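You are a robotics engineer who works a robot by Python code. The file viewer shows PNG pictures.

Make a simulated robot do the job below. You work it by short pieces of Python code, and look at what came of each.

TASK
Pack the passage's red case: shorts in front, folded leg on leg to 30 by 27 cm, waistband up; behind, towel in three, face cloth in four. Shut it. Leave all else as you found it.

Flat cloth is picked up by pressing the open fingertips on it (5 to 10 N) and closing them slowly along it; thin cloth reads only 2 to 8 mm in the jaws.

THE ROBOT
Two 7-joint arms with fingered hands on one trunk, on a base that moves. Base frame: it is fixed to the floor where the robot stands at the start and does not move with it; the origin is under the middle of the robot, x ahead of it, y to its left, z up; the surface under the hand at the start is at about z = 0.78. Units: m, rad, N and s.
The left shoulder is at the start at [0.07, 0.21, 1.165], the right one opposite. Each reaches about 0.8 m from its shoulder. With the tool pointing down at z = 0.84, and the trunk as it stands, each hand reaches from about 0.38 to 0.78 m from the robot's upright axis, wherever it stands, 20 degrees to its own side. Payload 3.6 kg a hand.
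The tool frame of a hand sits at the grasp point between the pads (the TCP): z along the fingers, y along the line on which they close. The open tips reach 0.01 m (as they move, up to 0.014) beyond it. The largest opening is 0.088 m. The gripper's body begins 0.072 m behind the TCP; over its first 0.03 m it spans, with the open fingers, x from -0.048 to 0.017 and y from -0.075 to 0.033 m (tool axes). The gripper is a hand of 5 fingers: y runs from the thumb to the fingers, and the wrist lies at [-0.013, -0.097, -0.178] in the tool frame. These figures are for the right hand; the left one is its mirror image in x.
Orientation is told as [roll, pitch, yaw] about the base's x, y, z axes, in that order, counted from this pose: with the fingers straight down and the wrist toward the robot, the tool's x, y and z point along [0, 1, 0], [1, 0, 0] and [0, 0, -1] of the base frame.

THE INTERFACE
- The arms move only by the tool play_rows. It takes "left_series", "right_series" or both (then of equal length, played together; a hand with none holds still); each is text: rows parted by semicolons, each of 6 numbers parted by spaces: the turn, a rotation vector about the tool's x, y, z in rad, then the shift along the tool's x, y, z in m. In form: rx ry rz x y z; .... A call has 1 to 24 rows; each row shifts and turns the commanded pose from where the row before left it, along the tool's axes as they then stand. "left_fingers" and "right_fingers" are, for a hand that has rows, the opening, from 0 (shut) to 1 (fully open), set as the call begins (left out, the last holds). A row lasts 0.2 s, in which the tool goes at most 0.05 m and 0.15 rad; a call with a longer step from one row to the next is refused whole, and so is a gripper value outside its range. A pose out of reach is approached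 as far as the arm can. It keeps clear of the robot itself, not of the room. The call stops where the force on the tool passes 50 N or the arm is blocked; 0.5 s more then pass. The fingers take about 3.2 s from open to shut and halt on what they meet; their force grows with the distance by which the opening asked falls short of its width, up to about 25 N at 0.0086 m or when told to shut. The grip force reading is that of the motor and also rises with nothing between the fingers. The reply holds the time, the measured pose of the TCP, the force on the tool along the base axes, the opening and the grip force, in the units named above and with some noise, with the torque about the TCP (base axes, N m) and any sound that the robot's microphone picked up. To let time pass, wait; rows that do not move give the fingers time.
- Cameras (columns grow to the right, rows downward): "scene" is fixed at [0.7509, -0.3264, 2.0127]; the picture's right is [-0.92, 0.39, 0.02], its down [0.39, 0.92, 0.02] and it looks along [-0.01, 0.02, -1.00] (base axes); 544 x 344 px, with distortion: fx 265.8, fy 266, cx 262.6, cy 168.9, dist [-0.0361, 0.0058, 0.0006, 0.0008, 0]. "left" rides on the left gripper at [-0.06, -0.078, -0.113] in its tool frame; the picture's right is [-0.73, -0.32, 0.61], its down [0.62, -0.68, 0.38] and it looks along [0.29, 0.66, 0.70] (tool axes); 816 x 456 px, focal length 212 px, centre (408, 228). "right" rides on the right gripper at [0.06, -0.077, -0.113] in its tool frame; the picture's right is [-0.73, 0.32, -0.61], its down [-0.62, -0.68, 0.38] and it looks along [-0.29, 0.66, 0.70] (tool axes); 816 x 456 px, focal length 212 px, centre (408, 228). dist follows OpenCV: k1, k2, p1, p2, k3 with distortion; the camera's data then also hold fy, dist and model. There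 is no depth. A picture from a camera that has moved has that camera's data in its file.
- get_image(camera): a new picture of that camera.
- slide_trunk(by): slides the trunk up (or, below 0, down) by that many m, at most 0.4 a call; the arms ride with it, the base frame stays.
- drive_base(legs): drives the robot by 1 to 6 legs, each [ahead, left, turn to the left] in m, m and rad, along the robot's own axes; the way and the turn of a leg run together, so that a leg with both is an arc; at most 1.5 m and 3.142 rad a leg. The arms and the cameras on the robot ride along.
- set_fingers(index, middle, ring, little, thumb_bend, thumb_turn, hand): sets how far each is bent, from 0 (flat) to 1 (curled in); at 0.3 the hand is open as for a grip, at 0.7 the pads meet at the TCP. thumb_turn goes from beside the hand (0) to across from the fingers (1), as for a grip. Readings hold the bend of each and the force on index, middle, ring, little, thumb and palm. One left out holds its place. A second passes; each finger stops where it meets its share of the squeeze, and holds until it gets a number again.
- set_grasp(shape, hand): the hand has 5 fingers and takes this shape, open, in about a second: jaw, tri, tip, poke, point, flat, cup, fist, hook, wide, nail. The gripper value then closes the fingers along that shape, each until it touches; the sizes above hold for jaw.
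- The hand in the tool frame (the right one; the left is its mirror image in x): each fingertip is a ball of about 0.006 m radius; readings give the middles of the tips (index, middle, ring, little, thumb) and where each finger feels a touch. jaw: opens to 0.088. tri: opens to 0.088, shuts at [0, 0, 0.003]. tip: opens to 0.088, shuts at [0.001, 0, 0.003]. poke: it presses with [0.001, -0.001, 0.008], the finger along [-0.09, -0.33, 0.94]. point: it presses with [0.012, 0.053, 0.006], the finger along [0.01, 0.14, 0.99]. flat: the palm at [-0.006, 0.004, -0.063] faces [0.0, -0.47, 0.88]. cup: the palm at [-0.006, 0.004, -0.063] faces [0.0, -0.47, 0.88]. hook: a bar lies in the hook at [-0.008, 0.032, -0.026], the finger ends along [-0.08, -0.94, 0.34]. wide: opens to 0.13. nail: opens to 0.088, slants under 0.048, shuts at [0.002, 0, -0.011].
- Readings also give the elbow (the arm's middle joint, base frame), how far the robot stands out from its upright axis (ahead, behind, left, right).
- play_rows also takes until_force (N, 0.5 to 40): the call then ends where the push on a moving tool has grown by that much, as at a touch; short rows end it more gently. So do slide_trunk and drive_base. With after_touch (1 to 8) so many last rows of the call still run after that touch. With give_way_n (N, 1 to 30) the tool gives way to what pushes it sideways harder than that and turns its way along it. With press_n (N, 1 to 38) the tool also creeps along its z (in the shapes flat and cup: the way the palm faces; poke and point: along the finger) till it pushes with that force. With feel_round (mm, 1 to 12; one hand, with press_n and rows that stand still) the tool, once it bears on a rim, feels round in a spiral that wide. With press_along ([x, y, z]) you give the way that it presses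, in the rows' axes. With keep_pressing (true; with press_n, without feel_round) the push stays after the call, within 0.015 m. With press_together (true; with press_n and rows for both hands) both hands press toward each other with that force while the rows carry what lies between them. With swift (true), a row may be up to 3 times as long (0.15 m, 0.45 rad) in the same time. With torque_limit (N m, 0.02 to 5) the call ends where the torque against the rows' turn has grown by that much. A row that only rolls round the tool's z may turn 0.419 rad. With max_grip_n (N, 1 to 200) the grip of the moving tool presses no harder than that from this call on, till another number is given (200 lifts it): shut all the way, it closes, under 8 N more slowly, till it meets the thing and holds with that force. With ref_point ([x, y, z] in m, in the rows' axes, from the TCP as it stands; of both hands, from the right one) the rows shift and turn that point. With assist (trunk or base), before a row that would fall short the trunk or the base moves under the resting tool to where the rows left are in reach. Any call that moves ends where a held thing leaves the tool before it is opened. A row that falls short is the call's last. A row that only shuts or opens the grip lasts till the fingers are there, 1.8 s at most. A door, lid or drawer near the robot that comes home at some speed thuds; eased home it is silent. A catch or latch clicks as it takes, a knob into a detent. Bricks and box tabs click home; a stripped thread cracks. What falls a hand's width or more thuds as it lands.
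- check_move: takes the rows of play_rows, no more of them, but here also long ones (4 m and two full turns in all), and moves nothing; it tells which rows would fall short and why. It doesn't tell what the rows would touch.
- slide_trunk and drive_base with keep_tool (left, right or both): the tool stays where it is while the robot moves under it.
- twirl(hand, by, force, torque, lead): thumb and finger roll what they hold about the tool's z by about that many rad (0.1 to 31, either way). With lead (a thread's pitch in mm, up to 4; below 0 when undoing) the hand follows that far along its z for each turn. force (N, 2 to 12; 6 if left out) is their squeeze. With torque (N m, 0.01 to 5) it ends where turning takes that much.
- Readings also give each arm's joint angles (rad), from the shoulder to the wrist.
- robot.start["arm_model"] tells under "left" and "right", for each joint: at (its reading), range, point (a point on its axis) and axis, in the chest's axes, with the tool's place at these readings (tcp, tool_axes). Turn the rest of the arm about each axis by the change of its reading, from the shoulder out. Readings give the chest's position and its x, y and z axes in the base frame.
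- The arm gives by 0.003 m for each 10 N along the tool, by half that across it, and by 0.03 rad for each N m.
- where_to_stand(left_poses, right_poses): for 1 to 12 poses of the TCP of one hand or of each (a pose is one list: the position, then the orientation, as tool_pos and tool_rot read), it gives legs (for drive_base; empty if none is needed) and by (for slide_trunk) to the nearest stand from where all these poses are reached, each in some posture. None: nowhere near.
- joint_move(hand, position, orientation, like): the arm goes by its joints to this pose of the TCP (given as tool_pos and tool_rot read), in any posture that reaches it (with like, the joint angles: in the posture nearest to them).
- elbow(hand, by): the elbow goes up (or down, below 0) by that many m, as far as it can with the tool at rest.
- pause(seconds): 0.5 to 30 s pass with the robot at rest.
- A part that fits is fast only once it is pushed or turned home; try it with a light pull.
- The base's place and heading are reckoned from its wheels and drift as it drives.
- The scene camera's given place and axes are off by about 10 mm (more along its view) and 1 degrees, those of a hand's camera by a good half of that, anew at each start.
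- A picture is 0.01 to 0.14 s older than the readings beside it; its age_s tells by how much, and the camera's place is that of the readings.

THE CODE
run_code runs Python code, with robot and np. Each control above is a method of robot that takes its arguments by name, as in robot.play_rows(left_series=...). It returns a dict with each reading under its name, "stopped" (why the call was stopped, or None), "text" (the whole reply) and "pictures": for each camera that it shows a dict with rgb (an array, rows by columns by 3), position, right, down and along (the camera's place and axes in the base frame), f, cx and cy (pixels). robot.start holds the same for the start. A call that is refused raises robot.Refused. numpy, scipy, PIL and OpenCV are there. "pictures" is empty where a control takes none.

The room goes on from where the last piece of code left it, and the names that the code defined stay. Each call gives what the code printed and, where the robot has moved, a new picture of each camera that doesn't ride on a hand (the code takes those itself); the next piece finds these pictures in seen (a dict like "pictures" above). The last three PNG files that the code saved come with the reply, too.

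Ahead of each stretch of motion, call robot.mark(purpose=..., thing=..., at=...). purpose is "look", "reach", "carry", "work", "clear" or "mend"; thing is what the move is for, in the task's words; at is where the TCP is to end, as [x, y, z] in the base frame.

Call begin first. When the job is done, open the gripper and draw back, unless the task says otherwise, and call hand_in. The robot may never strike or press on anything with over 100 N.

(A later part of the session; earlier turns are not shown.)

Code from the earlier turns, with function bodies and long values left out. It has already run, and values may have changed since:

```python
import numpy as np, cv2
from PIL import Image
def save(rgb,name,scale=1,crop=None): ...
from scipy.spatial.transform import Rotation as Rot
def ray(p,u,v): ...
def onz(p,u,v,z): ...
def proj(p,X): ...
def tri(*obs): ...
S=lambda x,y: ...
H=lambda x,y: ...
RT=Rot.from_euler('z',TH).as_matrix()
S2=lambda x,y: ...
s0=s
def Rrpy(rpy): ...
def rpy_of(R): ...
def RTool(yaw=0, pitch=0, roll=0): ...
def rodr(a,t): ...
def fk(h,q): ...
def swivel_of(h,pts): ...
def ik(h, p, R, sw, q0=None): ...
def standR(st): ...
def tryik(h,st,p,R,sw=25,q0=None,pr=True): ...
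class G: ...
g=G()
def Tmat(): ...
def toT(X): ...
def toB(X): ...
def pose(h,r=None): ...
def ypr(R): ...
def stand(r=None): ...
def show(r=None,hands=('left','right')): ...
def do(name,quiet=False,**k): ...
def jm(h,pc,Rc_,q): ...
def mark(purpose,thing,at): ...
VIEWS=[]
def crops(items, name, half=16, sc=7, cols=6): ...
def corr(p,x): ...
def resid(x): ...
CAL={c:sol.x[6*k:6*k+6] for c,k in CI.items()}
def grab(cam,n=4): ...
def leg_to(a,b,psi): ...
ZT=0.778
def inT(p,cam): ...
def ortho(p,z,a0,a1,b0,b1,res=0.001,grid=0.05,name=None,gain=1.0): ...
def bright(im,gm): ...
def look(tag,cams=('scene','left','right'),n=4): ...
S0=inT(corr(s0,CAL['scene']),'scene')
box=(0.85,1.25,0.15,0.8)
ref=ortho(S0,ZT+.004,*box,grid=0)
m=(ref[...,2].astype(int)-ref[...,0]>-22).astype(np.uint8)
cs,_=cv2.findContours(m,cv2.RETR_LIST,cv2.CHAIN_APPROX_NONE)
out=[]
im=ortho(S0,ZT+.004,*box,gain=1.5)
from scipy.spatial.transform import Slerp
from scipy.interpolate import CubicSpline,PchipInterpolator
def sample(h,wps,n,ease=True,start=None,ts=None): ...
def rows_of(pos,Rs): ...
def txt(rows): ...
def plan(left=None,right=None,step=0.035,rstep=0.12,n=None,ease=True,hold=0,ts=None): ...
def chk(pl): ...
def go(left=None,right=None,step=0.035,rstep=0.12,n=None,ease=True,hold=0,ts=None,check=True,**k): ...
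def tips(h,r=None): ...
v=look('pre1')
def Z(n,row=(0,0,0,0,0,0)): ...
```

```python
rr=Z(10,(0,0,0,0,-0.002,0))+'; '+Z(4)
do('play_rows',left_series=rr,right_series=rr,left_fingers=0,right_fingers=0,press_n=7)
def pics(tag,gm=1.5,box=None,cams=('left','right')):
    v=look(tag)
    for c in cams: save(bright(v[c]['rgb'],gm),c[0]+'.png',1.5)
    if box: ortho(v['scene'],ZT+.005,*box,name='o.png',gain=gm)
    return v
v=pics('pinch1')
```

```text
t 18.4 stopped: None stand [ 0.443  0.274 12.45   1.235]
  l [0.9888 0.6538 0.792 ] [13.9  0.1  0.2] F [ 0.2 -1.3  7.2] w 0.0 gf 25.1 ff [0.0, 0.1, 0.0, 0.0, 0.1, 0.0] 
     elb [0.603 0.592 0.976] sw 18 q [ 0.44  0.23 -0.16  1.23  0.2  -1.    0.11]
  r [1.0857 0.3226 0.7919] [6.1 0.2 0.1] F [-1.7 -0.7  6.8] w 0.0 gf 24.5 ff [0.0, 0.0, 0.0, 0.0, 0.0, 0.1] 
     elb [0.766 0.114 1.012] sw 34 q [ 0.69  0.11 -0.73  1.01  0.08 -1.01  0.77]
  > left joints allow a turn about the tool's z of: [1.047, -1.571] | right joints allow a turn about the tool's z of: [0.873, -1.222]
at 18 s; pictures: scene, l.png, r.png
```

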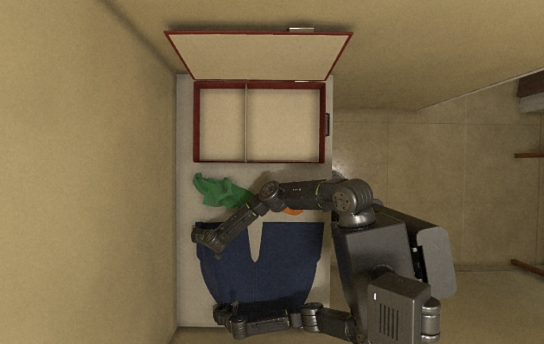

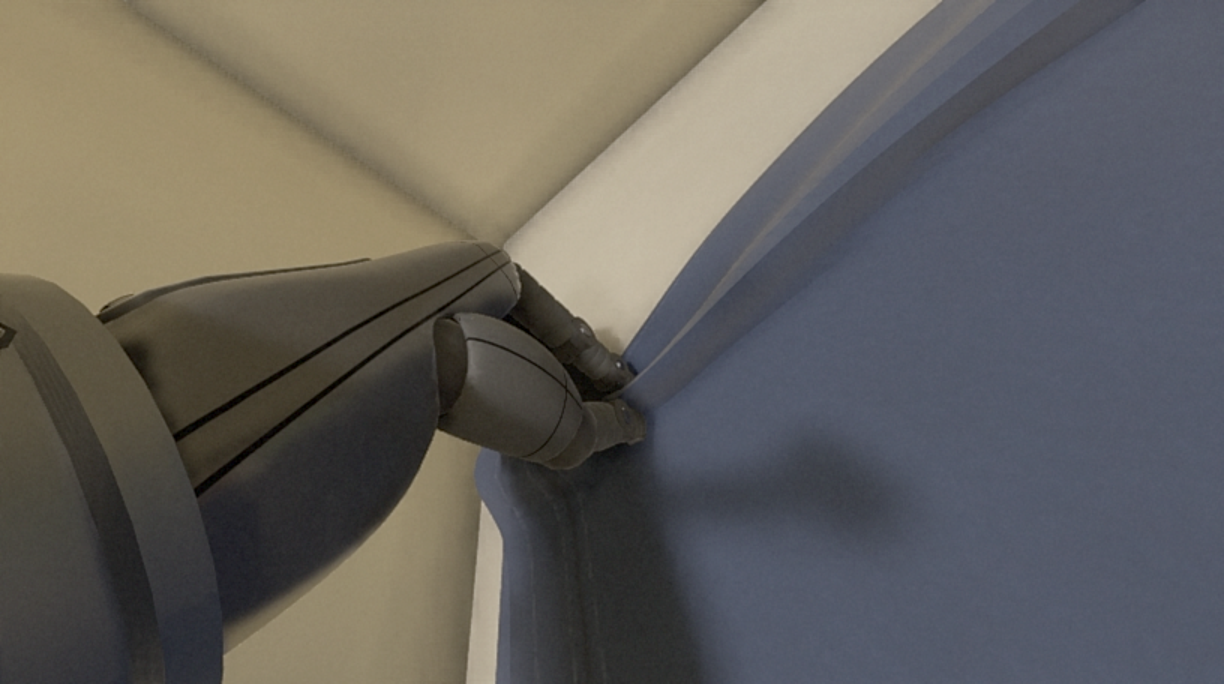

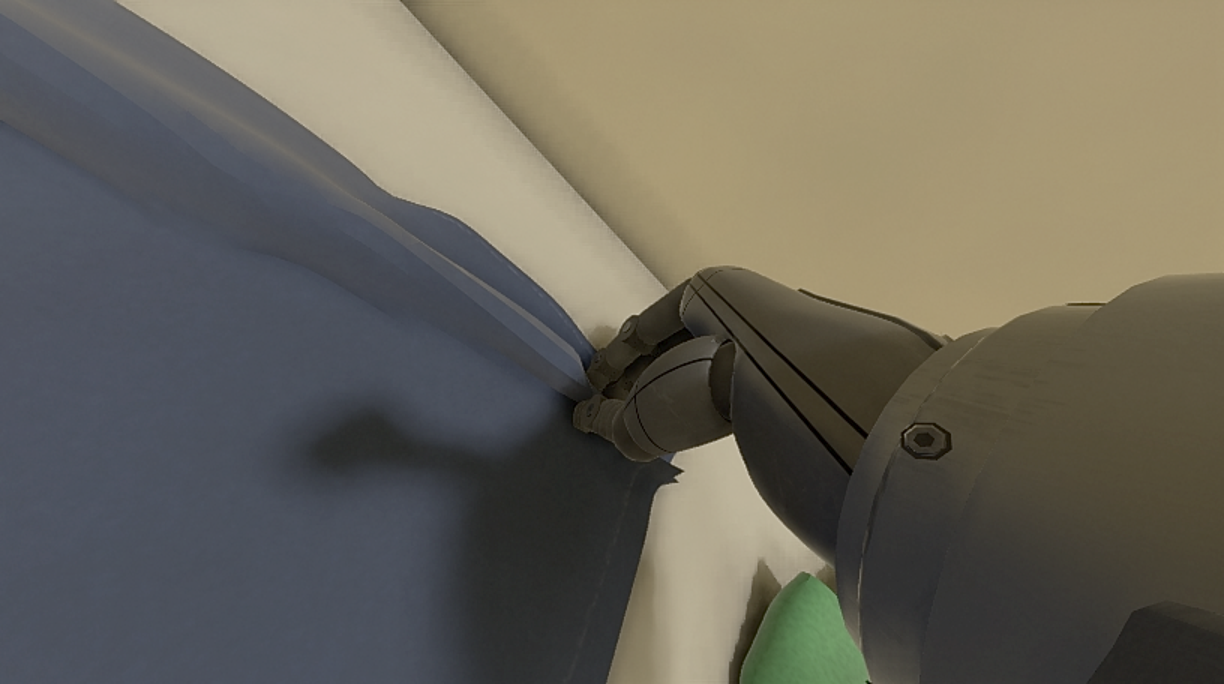

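```python
st=stand()
tryik('left',st,(0.955,0.654,0.86),RTool(8,18),18,g.last['left_joint angles']);tryik('right',st,(0.985,0.322,0.915),RTool(6,25),34,g.last['right_joint angles'])
mark('work','shorts',(0.61,0.322,0.81))
go(left=[((0.98,0.654,0.825),RTool(12,5)),((0.955,0.654,0.86),RTool(8,18))],right=[((1.065,0.322,0.84),RTool(6,7)),((0.985,0.322,0.915),RTool(6,25))],step=0.018,ts=np.array([0.35,1]))
v=pics('lift1',box=(0.4,1.25,0.1,0.85))
```

```text
l [0.955 0.654 0.86 ] err 0.000 sw 18 elb [0.52 0.59 0.95] wr [0.81 0.65 1.  ] q [ 0.17  0.27 -0.02  1.67  0.31 -0.88 -0.04]
r [0.985 0.322 0.915] err 0.000 sw 34 elb [0.7  0.04 0.97] wr [0.82 0.29 1.04] q [ 0.39  0.32 -0.84  1.9  -0.39 -1.31  1.04]
check: every row is in reach
t 21.4 stopped: None stand [ 0.445  0.275 12.461  1.234]
  l [0.9545 0.6554 0.8558] [ 8.1 17.8 -0.2] F [-0.1 -0.9 -0.7] w 0.0 gf 25.0 ff [0.0, 0.0, 0.1, 0.0, 0.0, 0.1] 
     elb [0.518 0.609 0.953] sw 24 q [ 0.17  0.34 -0.08  1.68  0.32 -0.86  0.06]
  r [0.9856 0.3225 0.9126] [ 6.  24.8  0.1] F [ 0.8 -0.2 -0.3] w 0.0 gf 25.0 ff [0.1, 0.1, 0.0, 0.1, 0.1, 0.1] 
     elb [0.689 0.043 0.959] sw 30 q [ 0.35  0.29 -0.79  1.91 -0.42 -1.29  0.98]
  > left joints allow a turn about the tool's z of: [3.316, -0.698] | right joints allow a turn about the tool's z of: [0.524, -4.712]
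at 21 s; pictures: scene, l.png, r.png, o.png
```

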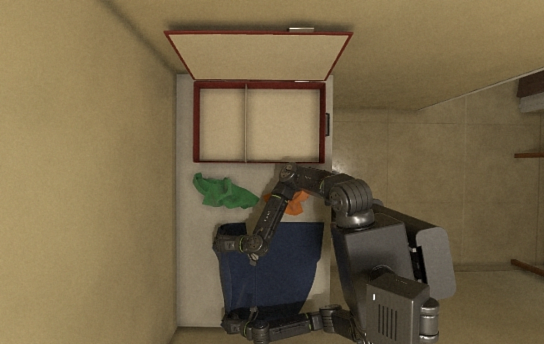

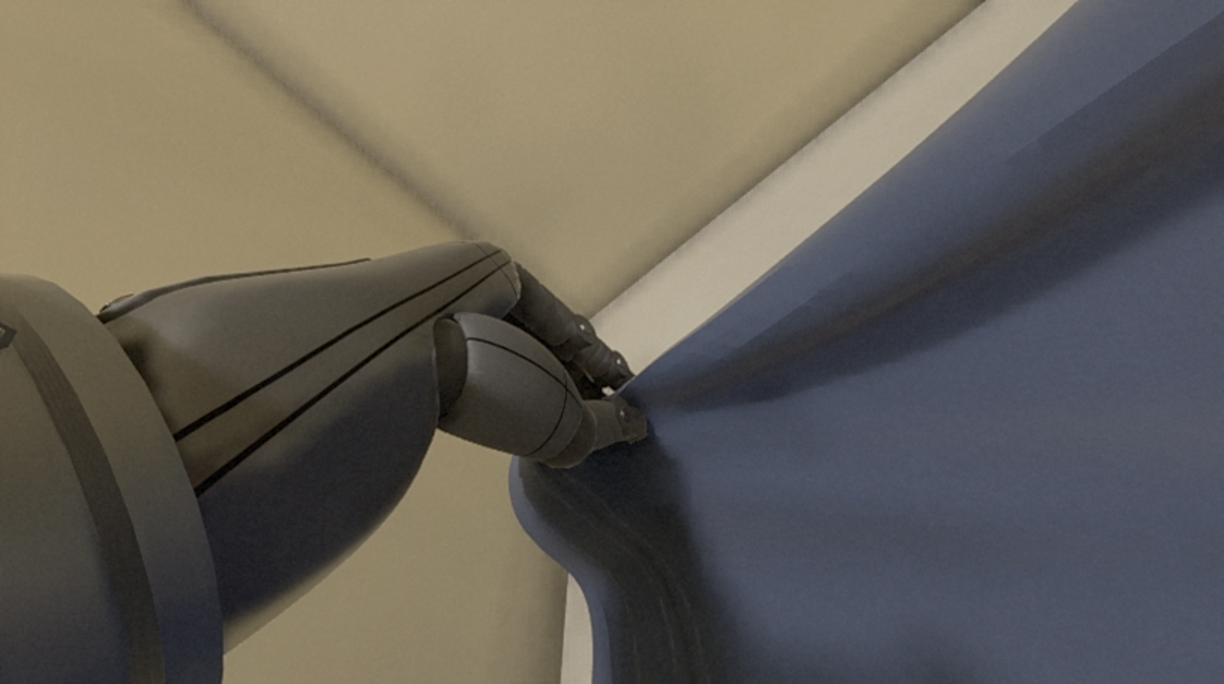

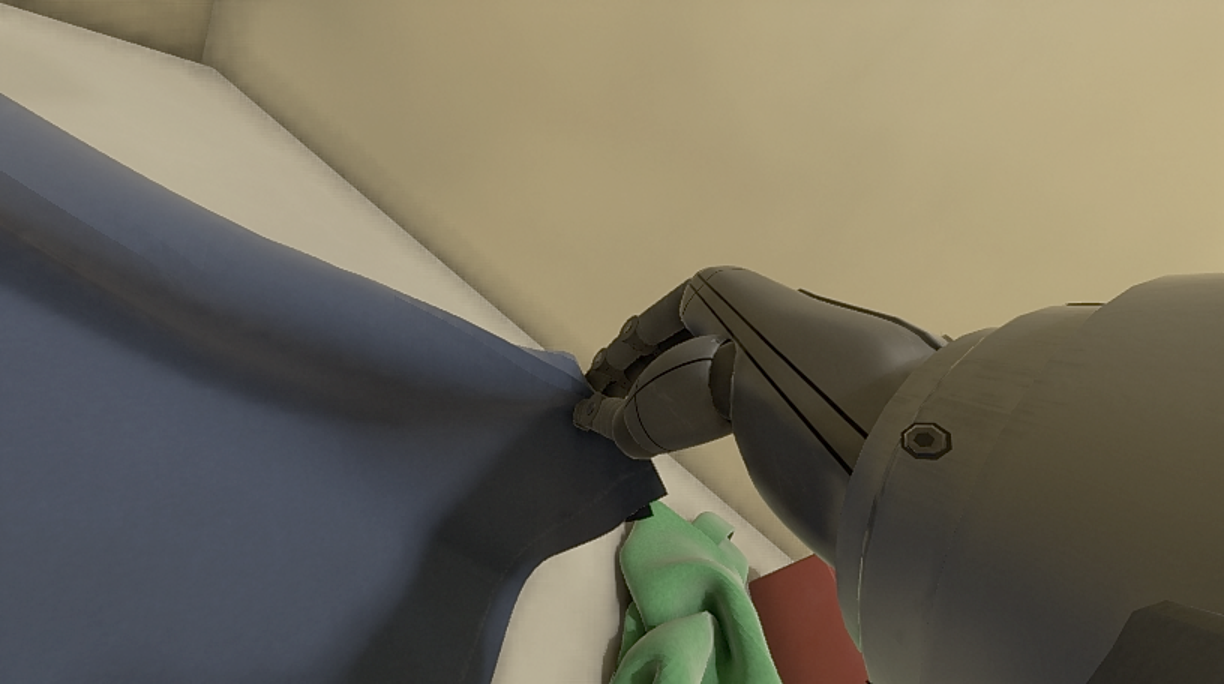

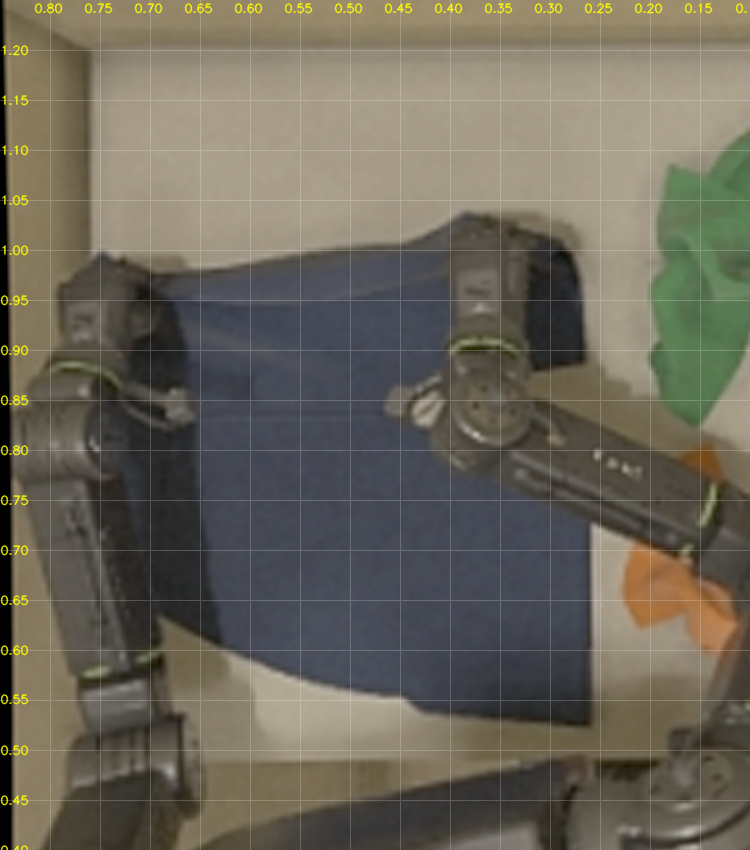

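```python
st=stand()
do('drive_base',legs=[leg_to(st[0]-0.23,st[1],st[2])])
v=pics('mid1',box=(0.4,1.25,0.1,0.85))
```

```text
t 23.8 stopped: None stand [ 0.216  0.274 12.746  1.234]
  l [0.724  0.6561 0.8558] [ 8.4 17.9 -0.3] F [-0.1 -0.9 -0.3] w 0.0 gf 24.8 ff [0.1, 0.0, 0.0, 0.0, 0.0, 0.0] 
     elb [0.287 0.608 0.953] sw 24 q [ 0.17  0.34 -0.08  1.68  0.31 -0.86  0.06]
  r [0.7565 0.3241 0.9121] [ 6.3 24.8  0.1] F [ 0.4  0.5 -0.2] w 0.0 gf 25.0 ff [0.0, 0.0, 0.0, 0.0, 0.0, 0.0] 
     elb [0.461 0.042 0.959] sw 30 q [ 0.35  0.29 -0.79  1.91 -0.42 -1.29  0.98]
at 24 s; pictures: scene, l.png, r.png, o.png
```

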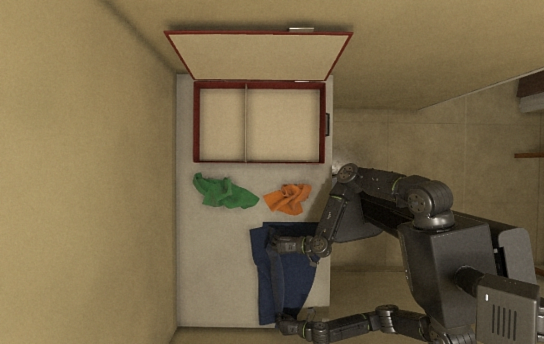

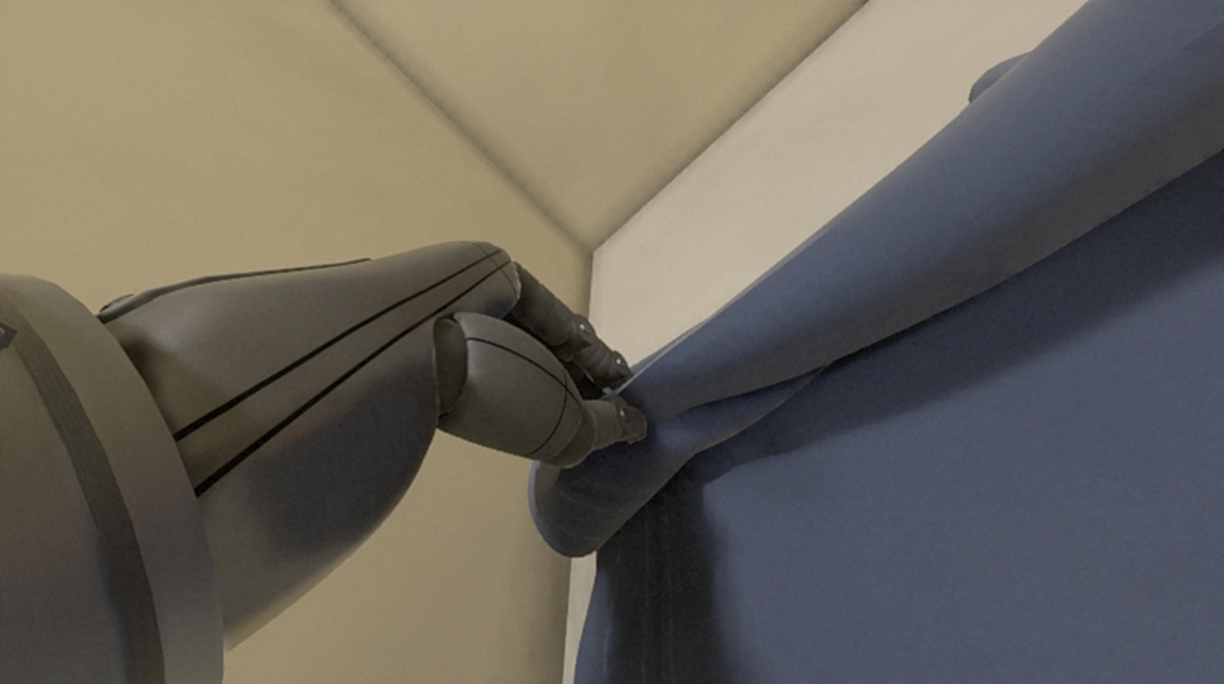

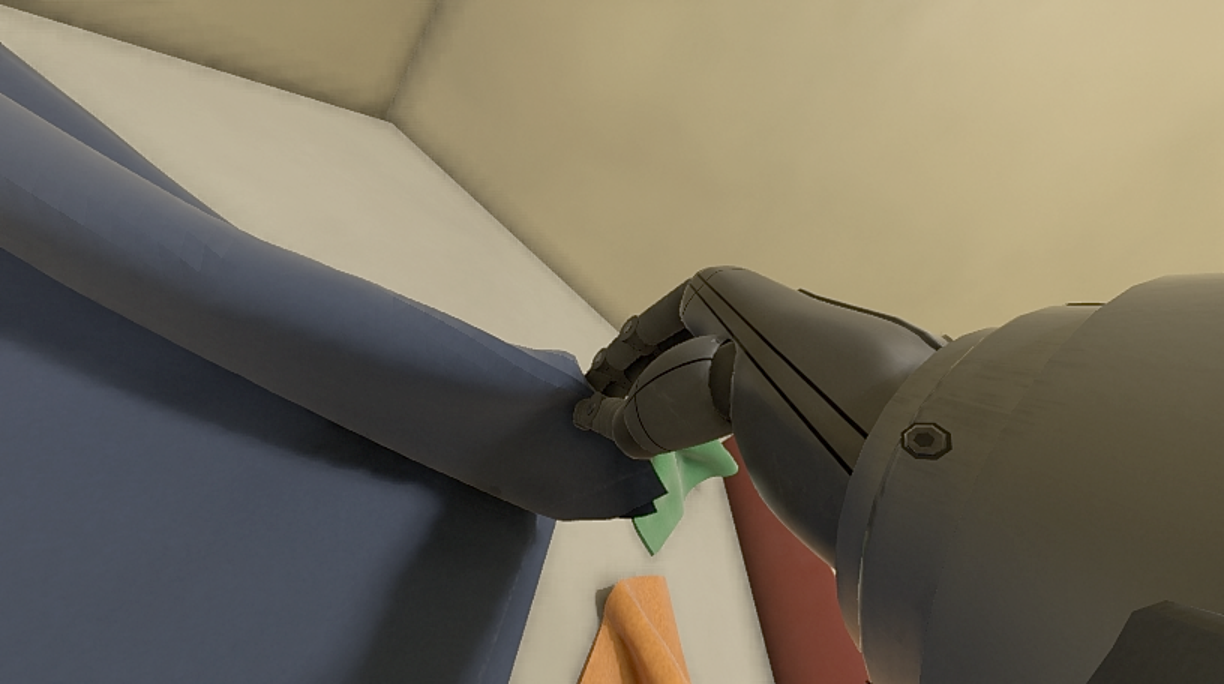

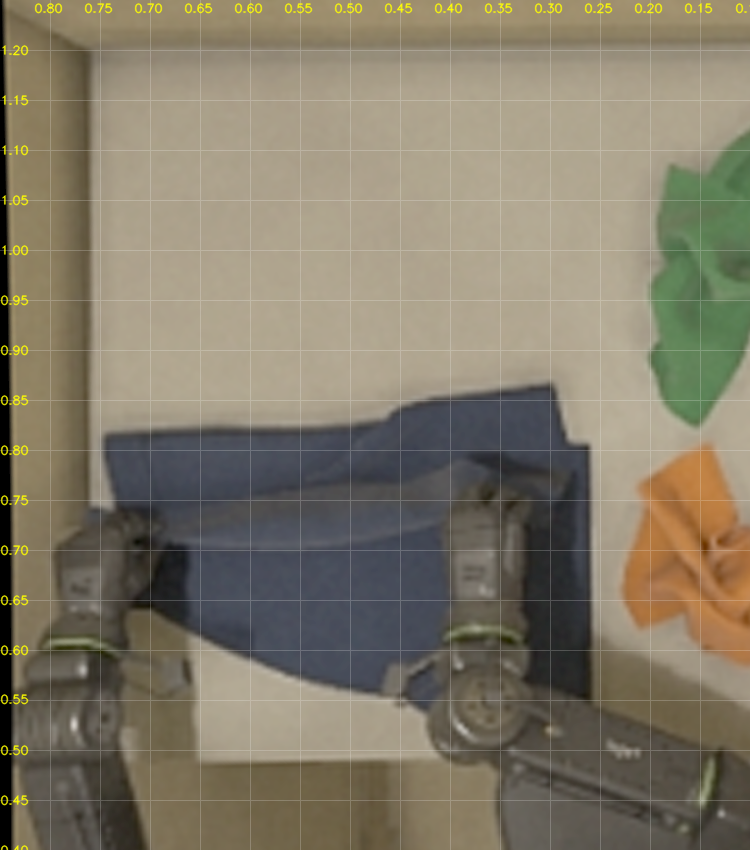

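```python
st=stand()
tryik('left',st,(0.712,0.656,0.812),RTool(4,22),27,g.last['left_joint angles']);tryik('right',st,(0.615,0.324,0.815),RTool(4,28),30,g.last['right_joint angles'])
go(left=[((0.718,0.656,0.835),RTool(6,20)),((0.712,0.656,0.812),RTool(4,22))],right=[((0.67,0.324,0.87),RTool(5,27)),((0.617,0.324,0.815),RTool(4,28))],step=0.018,ts=np.array([0.5,1]))
v=pics('end1',box=(0.4,1.0,0.1,0.85))
```

```text
l [0.712 0.656 0.812] err 0.000 sw 27 elb [0.27 0.61 0.95] wr [0.56 0.66 0.94] q [ 0.09  0.35 -0.09  1.57  0.46 -0.61 -0.12]
r [0.615 0.324 0.815] err 0.000 sw 25 elb [0.4  0.01 0.94] wr [0.45 0.3  0.93] q [ 0.14  0.37 -1.18  1.91 -0.85 -1.39  1.44]
check: every row is in reach
t 27.0 stopped: None stand [ 0.214  0.274 12.746  1.234]
  l [0.7113 0.6557 0.8125] [ 4.4 22.1 -0.2] F [ 0.4 -0.2  0.5] w 0.0 gf 25.0 ff [0.0, 0.0, 0.0, 0.0, 0.1, 0.0] 
     elb [0.263 0.616 0.952] sw 30 q [ 0.09  0.39 -0.12  1.58  0.44 -0.6  -0.05]
  r [0.6164 0.3241 0.8153] [ 4.3 27.7 -0.3] F [1.6 0.1 0.7] w 0.0 gf 25.3 ff [0.0, 0.0, 0.0, 0.1, 0.0, 0.0] 
     elb [0.326 0.032 0.93 ] sw 6 q [-0.1   0.23 -0.9   1.91 -0.98 -1.18  1.25]
  > left joints allow a turn about the tool's z of: [3.491, -0.698] | right joints allow a turn about the tool's z of: [0.698, -4.712]
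at 27 s; pictures: scene, l.png, r.png, o.png
```

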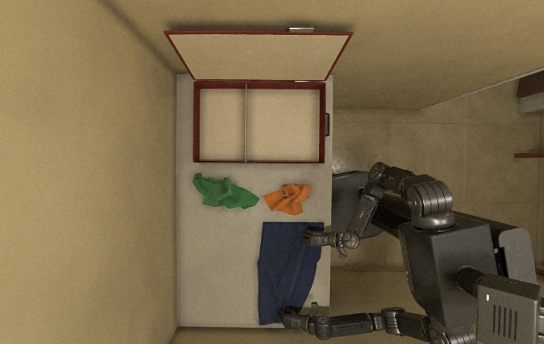

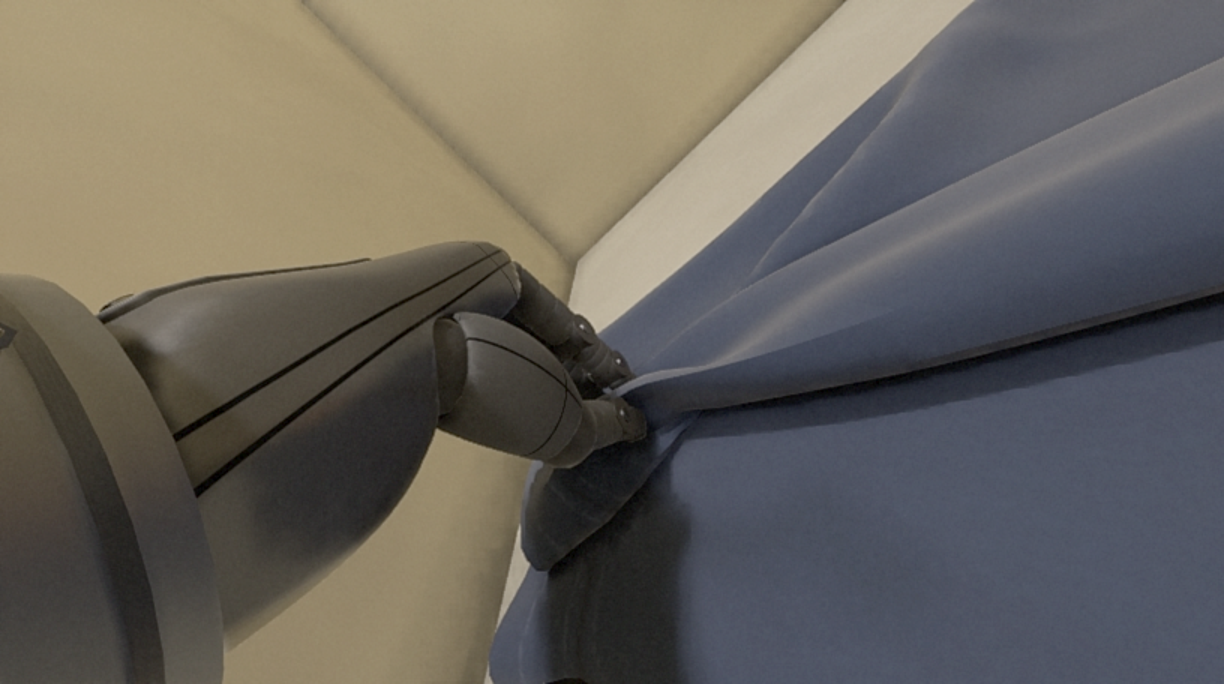

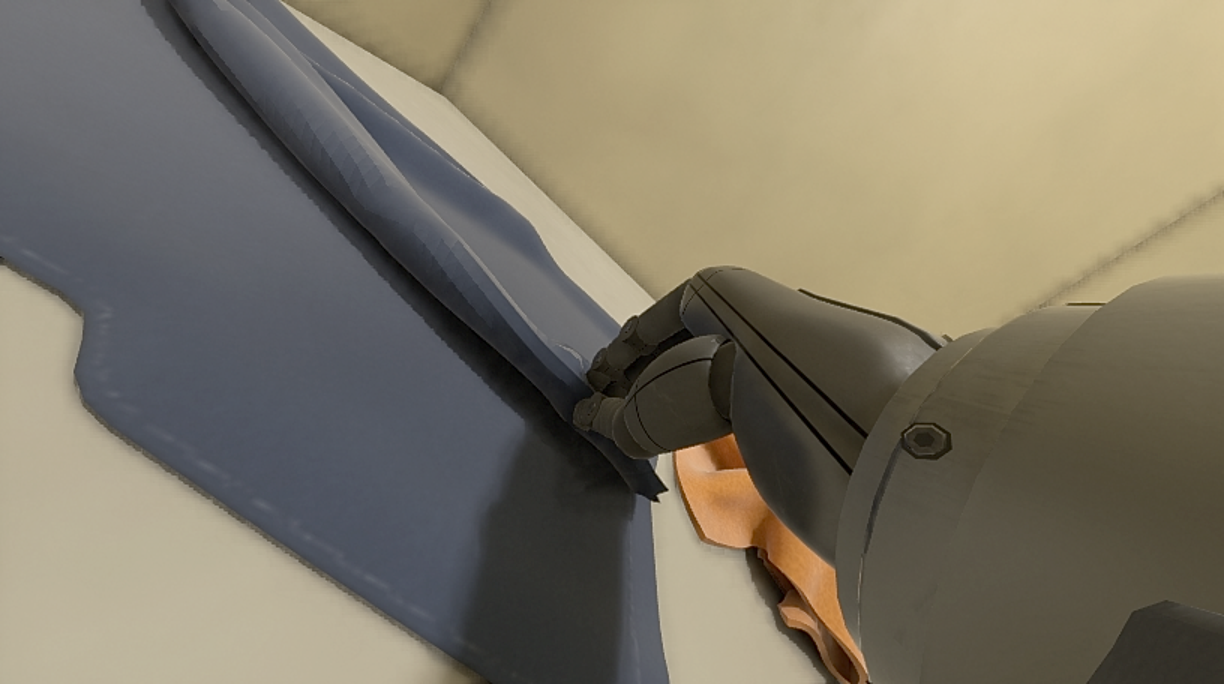

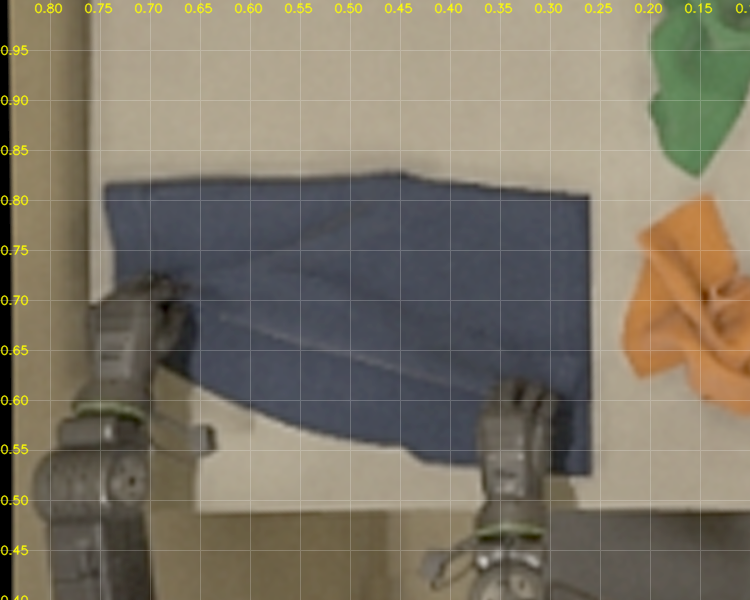

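```python
go(left=[((0.695,0.656,0.812),RTool(4,10))],right=[((0.598,0.324,0.814),RTool(6,14))],n=7,ease=False,left_fingers=0.45,right_fingers=0.45)
print(tips('left'),tips('right'))
v=pics('open1',box=(0.4,1.0,0.1,0.85))
```

```text
check: every row is in reach
t 29.0 stopped: None stand [ 0.214  0.274 12.741  1.234]
  l [0.6951 0.6561 0.8117] [ 3.9 10.1  0.2] F [ 0.5  0.3 -0.4] w 0.0401 gf 0.0 ff [0.0, 0.1, 0.0, 0.1, 0.1, 0.0] 
     elb [0.276 0.627 0.959] sw 31 q [ 0.15  0.42 -0.15  1.62  0.43 -0.88  0.  ]
  r [0.5975 0.3243 0.8142] [ 5.6 14.3  0.3] F [ 0.7 -0.   1.1] w 0.0393 gf 0.1 ff [0.0, 0.1, 0.1, 0.1, 0.0, 0.1] 
     elb [0.327 0.038 0.929] sw 6 q [-0.1   0.22 -0.84  2.01 -0.68 -1.29  1.03]
  > left joints allow a turn about the tool's z of: [2.094, -1.222] | right joints allow a turn about the tool's z of: [0.524, -5.411]
[[0.7213 0.6528 0.8137]
 [0.7202 0.6671 0.8133]
 [0.7188 0.6813 0.8165]
 [0.7182 0.6936 0.8258]
 [0.6702 0.6537 0.8055]] [[0.6233 0.3322 0.817 ]
 [0.6238 0.3181 0.8176]
 [0.6246 0.304  0.8207]
 [0.625  0.2908 0.831 ]
 [0.5713 0.3217 0.8046]]
at 29 s; pictures: scene, l.png, r.png, o.png
```

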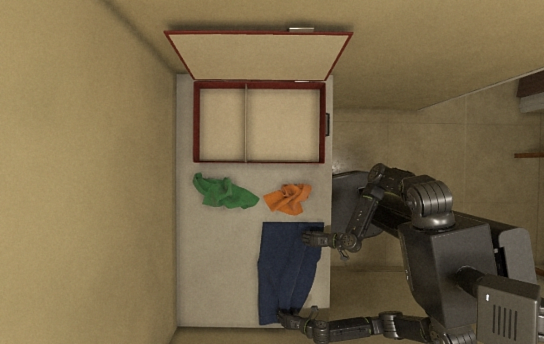

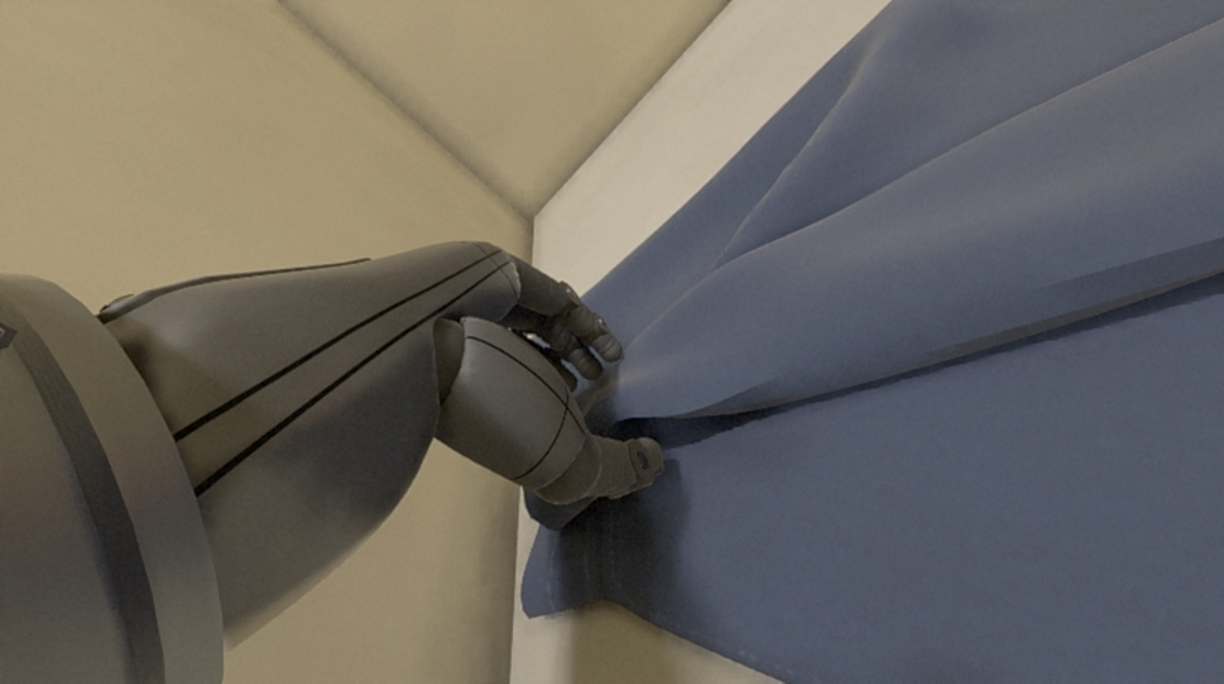

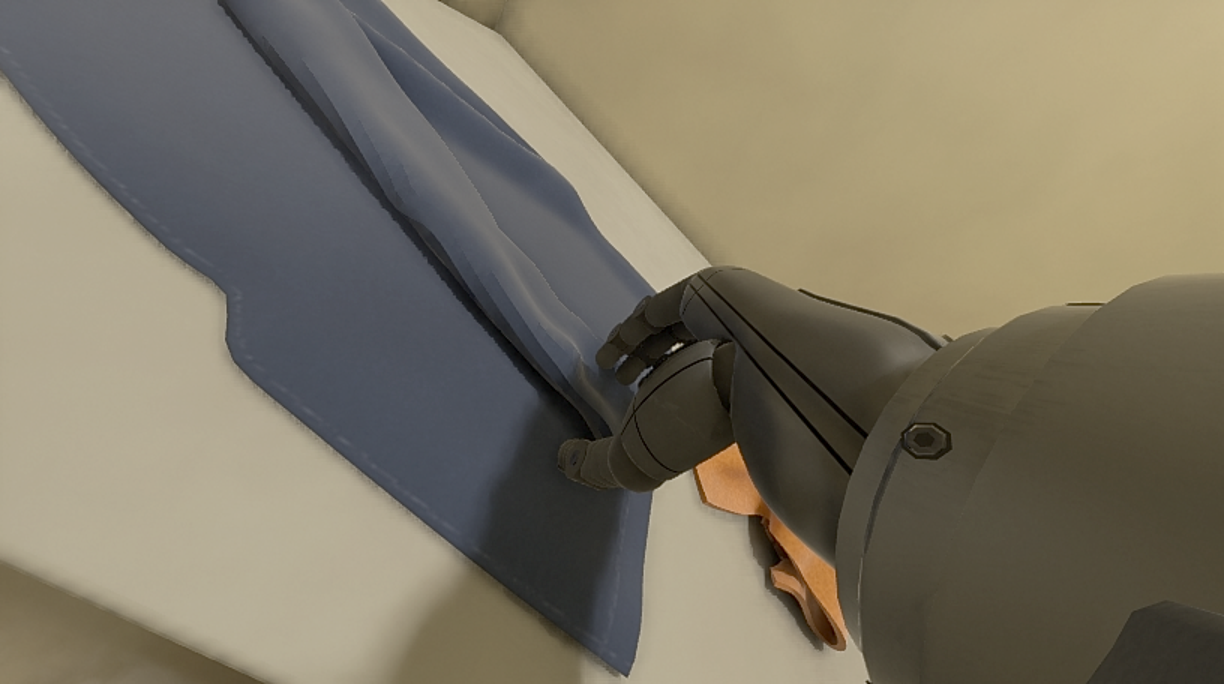

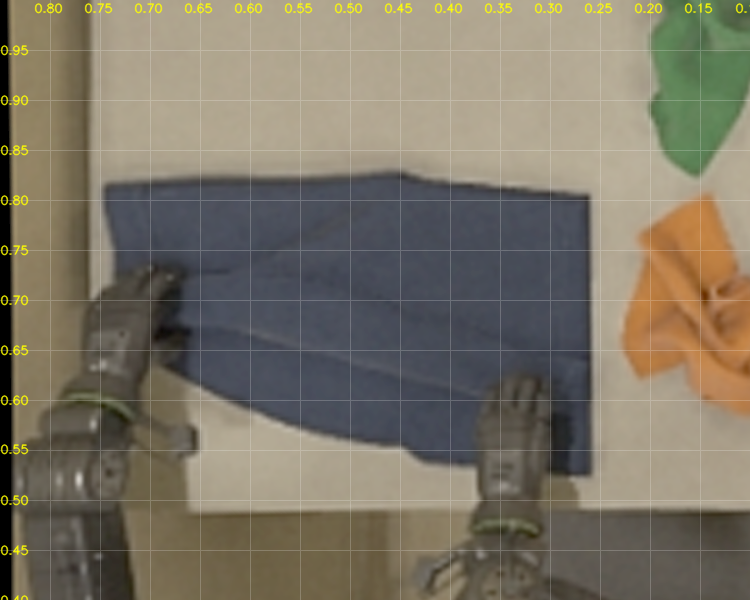

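```python
def stretch(im,lo=2,hi=70,mask=None):
    gr=cv2.cvtColor(im,cv2.COLOR_RGB2GRAY).astype(float)
    m=(im[...,2].astype(int)>im[...,0]+4) if mask is None else mask
    a,b=np.percentile(gr[m],[lo,99.5]);return np.clip((im.astype(float)-a)/(b-a)*200+20,0,255).astype(np.uint8)
v=look('open1',n=12)
box=(0.48,0.88,0.22,0.78)
out=[stretch(ortho(v[c],0.795,*box,res=0.0008,grid=0)) for c in ('scene','left','right')]
def addgrid(im,a0,a1,b0,b1,res,grid=0.05):
    ov=im.copy()
    for a in np.arange(np.ceil(a0/grid)*grid,a1,grid):
        yy=int(round((a1-a)/res));cv2.line(ov,(0,yy),(im.shape[1],yy),(255,255,255),1)
    for b in np.arange(np.ceil(b0/grid)*grid,b1,grid):
        xx=int(round((b1-b)/res));cv2.line(ov,(xx,0),(xx,im.shape[0]),(255,255,255),1)
    im=cv2.addWeighted(im,0.85,ov,0.15,0)
    for a in np.arange(np.ceil(a0/grid)*grid,a1,grid): cv2.putText(im,'%.2f'%a,(0,int((a1-a)/res)+4),0,0.4,(255,0,0),1,cv2.LINE_AA)
    for b in np.arange(np.ceil(b0/grid)*grid,b1,grid): cv2.putText(im,'%.2f'%b,(int((b1-b)/res)-15,12),0,0.4,(255,0,0),1,cv2.LINE_AA)
    return im
out=[addgrid(o,*box,0.0008) for o in out]
Image.fromarray(np.vstack([np.hstack(out[1:]),np.hstack([out[0],out[0]*0])])).save('o.png')
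```

```text
at 29 s; pictures: o.png
```

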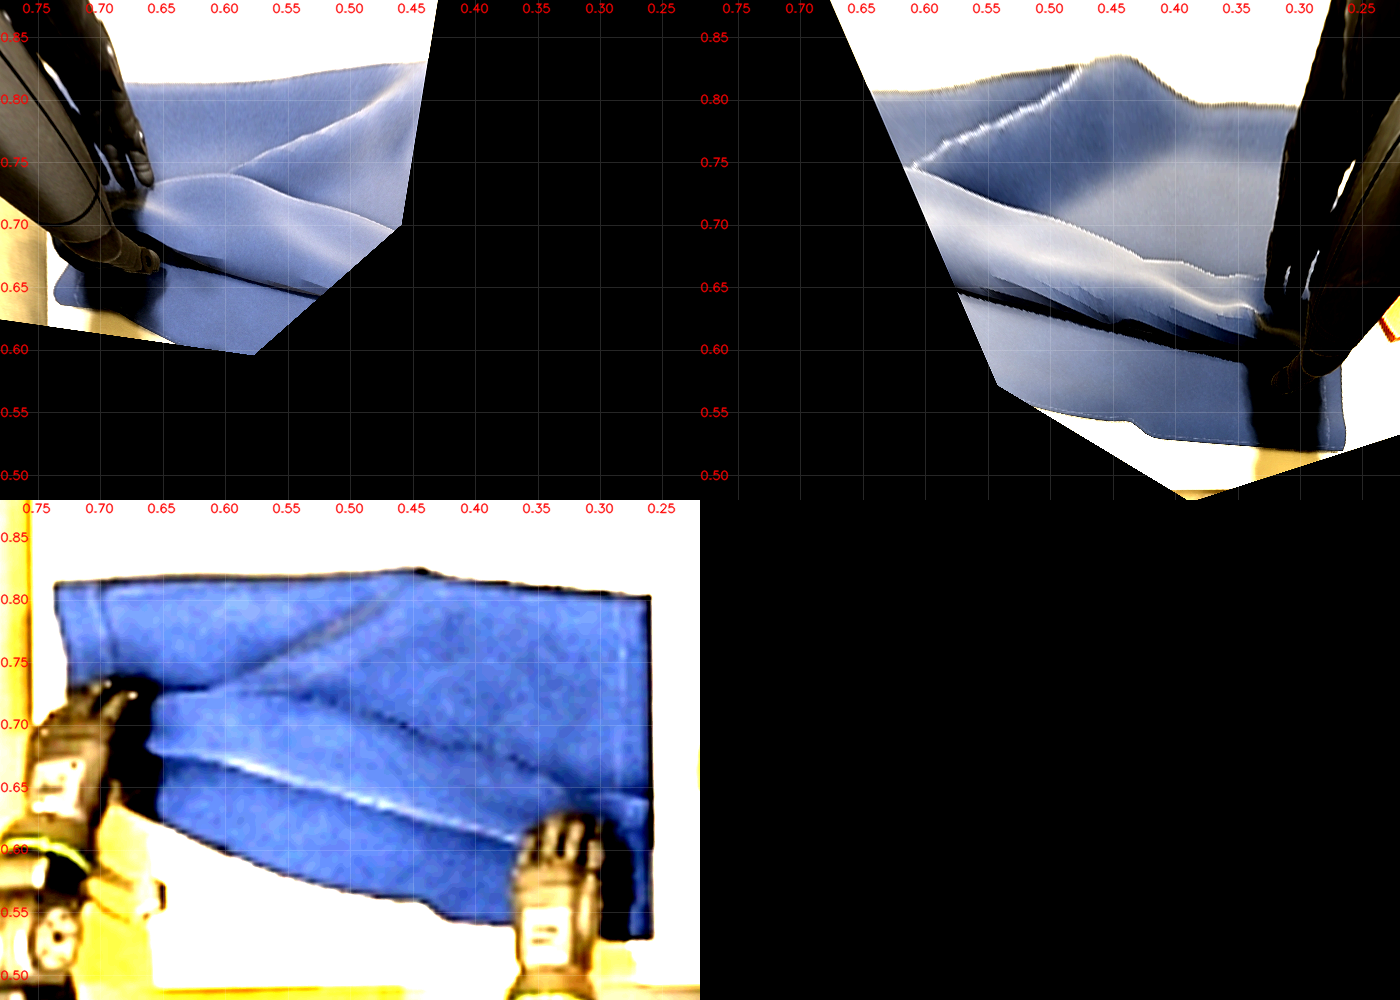

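```python
from scipy.ndimage import map_coordinates,gaussian_filter
# table outline in world, from the fixed camera
def edge_fit(p,P0,P1,z,n=40,w=0.02,sign=0):
    gr=gaussian_filter(p['rgb'].astype(float),(0.6,0.6,0));gr=gr[...,2]
    P0=np.array(P0,float);P1=np.array(P1,float);d=(P1-P0)/np.linalg.norm(P1-P0);nn=np.array([-d[1],d[0]])
    res=[]
    for t in np.linspace(0,1,n):
        c=P0+(P1-P0)*t;o=np.linspace(-w,w,81);X=np.c_[c+o[:,None]*nn,np.full(81,z)]
        if ((X-p['position'])@p['along']).min()<0.03: continue
        uv=proj(p,X)
        if uv.min()<2 or uv[:,0].max()>gr.shape[1]-3 or uv[:,1].max()>gr.shape[0]-3: continue
        pr=map_coordinates(gr,[uv[:,1],uv[:,0]],order=3,prefilter=False);gd=np.gradient(pr)*sign
        k=np.argmax(gd);con=(pr[-8:].mean()-pr[:8].mean())*sign
        if con>15 and min(pr[-8:].mean(),pr[:8].mean())>30 and 3<k<77:
            ww=np.clip(gd-0.5*gd[k],0,None);res.append((*(c+nn*(ww@o/ww.sum())),np.linalg.norm(uv[-1]-uv[0])/(2*w)))
    return np.array(res).reshape(-1,3)
for nm,P0,P1,sg in (('front',(0.49,0.74),(0.49,-0.05),1),('back',(1.205,-0.05),(1.205,0.74),-1),('left',(1.19,0.765),(0.5,0.765),1)):
    for cn,p in (('S0',S0),('left',v['left']),('right',v['right'])):
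        for s_ in (1,-1):
            e=edge_fit(p,P0,P1,ZT,sign=s_)
            if len(e)>3: print(nm,cn,s_,len(e),e[[0,len(e)//2,-1]].round(4).tolist())
```

```text
front S0 1 40 [[0.4882, 0.74, 210.9495], [0.4889, 0.3349, 214.0382], [0.4909, -0.05, 215.7038]]
back S0 1 39 [[1.2088, -0.05, 216.0246], [1.205, 0.3349, 214.3653], [1.2034, 0.7197, 211.4829]]
back left 1 19 [[1.2065, 0.3754, 209.6752], [1.2023, 0.5577, 94.4656], [1.202, 0.74, 122.6758]]
back right 1 27 [[1.217, 0.1931, 90.0136], [1.2028, 0.4564, 71.1858], [1.1915, 0.7197, 189.8919]]
left S0 1 40 [[1.19, 0.7621, 205.4075], [0.8362, 0.7632, 205.5305], [0.5, 0.7622, 204.9814]]
left left 1 10 [[1.19, 0.7712, 365.667], [1.1015, 0.7683, 406.9536], [0.6769, 0.7656, 861.8509]]
left right 1 6 [[1.19, 0.7651, 437.6778], [1.1369, 0.7598, 479.3462], [1.1015, 0.7601, 511.7626]]
at 29 s; pictures: none, as the robot has not moved
```

```python
mark('mend','shorts',(0.64,0.39,0.80))
go(left=[((0.70,0.63,0.825),RTool(3,6)),((0.70,0.595,0.818),RTool(2,1)),((0.70,0.59,0.8005),RTool(2,0))],right=[((0.62,0.35,0.826),RTool(10,8)),((0.645,0.395,0.818),RTool(12,1)),((0.648,0.40,0.8005),RTool(12,0))],step=0.012,left_fingers=1,right_fingers=1,ts=np.array([0.3,0.65,1]),hold=2)
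print(tips('left'),tips('right'))
v=pics('rake0',box=(0.4,1.0,0.1,0.85))
```

```text
check: every row is in reach
t 33.4 stopped: None stand [ 0.215  0.274 12.741  1.234]
  l [0.6997 0.5903 0.8006] [ 2.  -0.1  0.2] F [0.2 0.6 0.1] w 0.0876 gf 0.1 ff [0.1, 0.1, 0.0, 0.0, 0.1, 0.1] 
     elb [0.309 0.6   0.955] sw 25 q [ 0.24  0.32 -0.27  1.6   0.31 -1.11  0.09]
  r [0.6483 0.3998 0.8   ] [12.   0.1  0.1] F [-0.2  0.2  0.7] w 0.0829 gf 0.0 ff [0.0, 0.0, 0.0, 0.1, 0.0, 0.0] 
     elb [0.4   0.121 0.937] sw 10 q [ 0.19  0.   -0.78  1.68 -0.33 -1.36  0.81]
  > left joints allow a turn about the tool's z of: [1.745, -1.047] | right joints allow a turn about the tool's z of: [0.175, -2.793]
[[0.7486 0.587  0.7991]
 [0.7498 0.6013 0.7967]
 [0.749  0.6152 0.8012]
 [0.7448 0.6282 0.8146]
 [0.6496 0.5878 0.7995]] [[0.6948 0.4156 0.7978]
 [0.6994 0.4009 0.7964]
 [0.7027 0.3873 0.8001]
 [0.7032 0.3749 0.8162]
 [0.5992 0.3891 0.7992]]
at 34 s; pictures: scene, l.png, r.png, o.png
```

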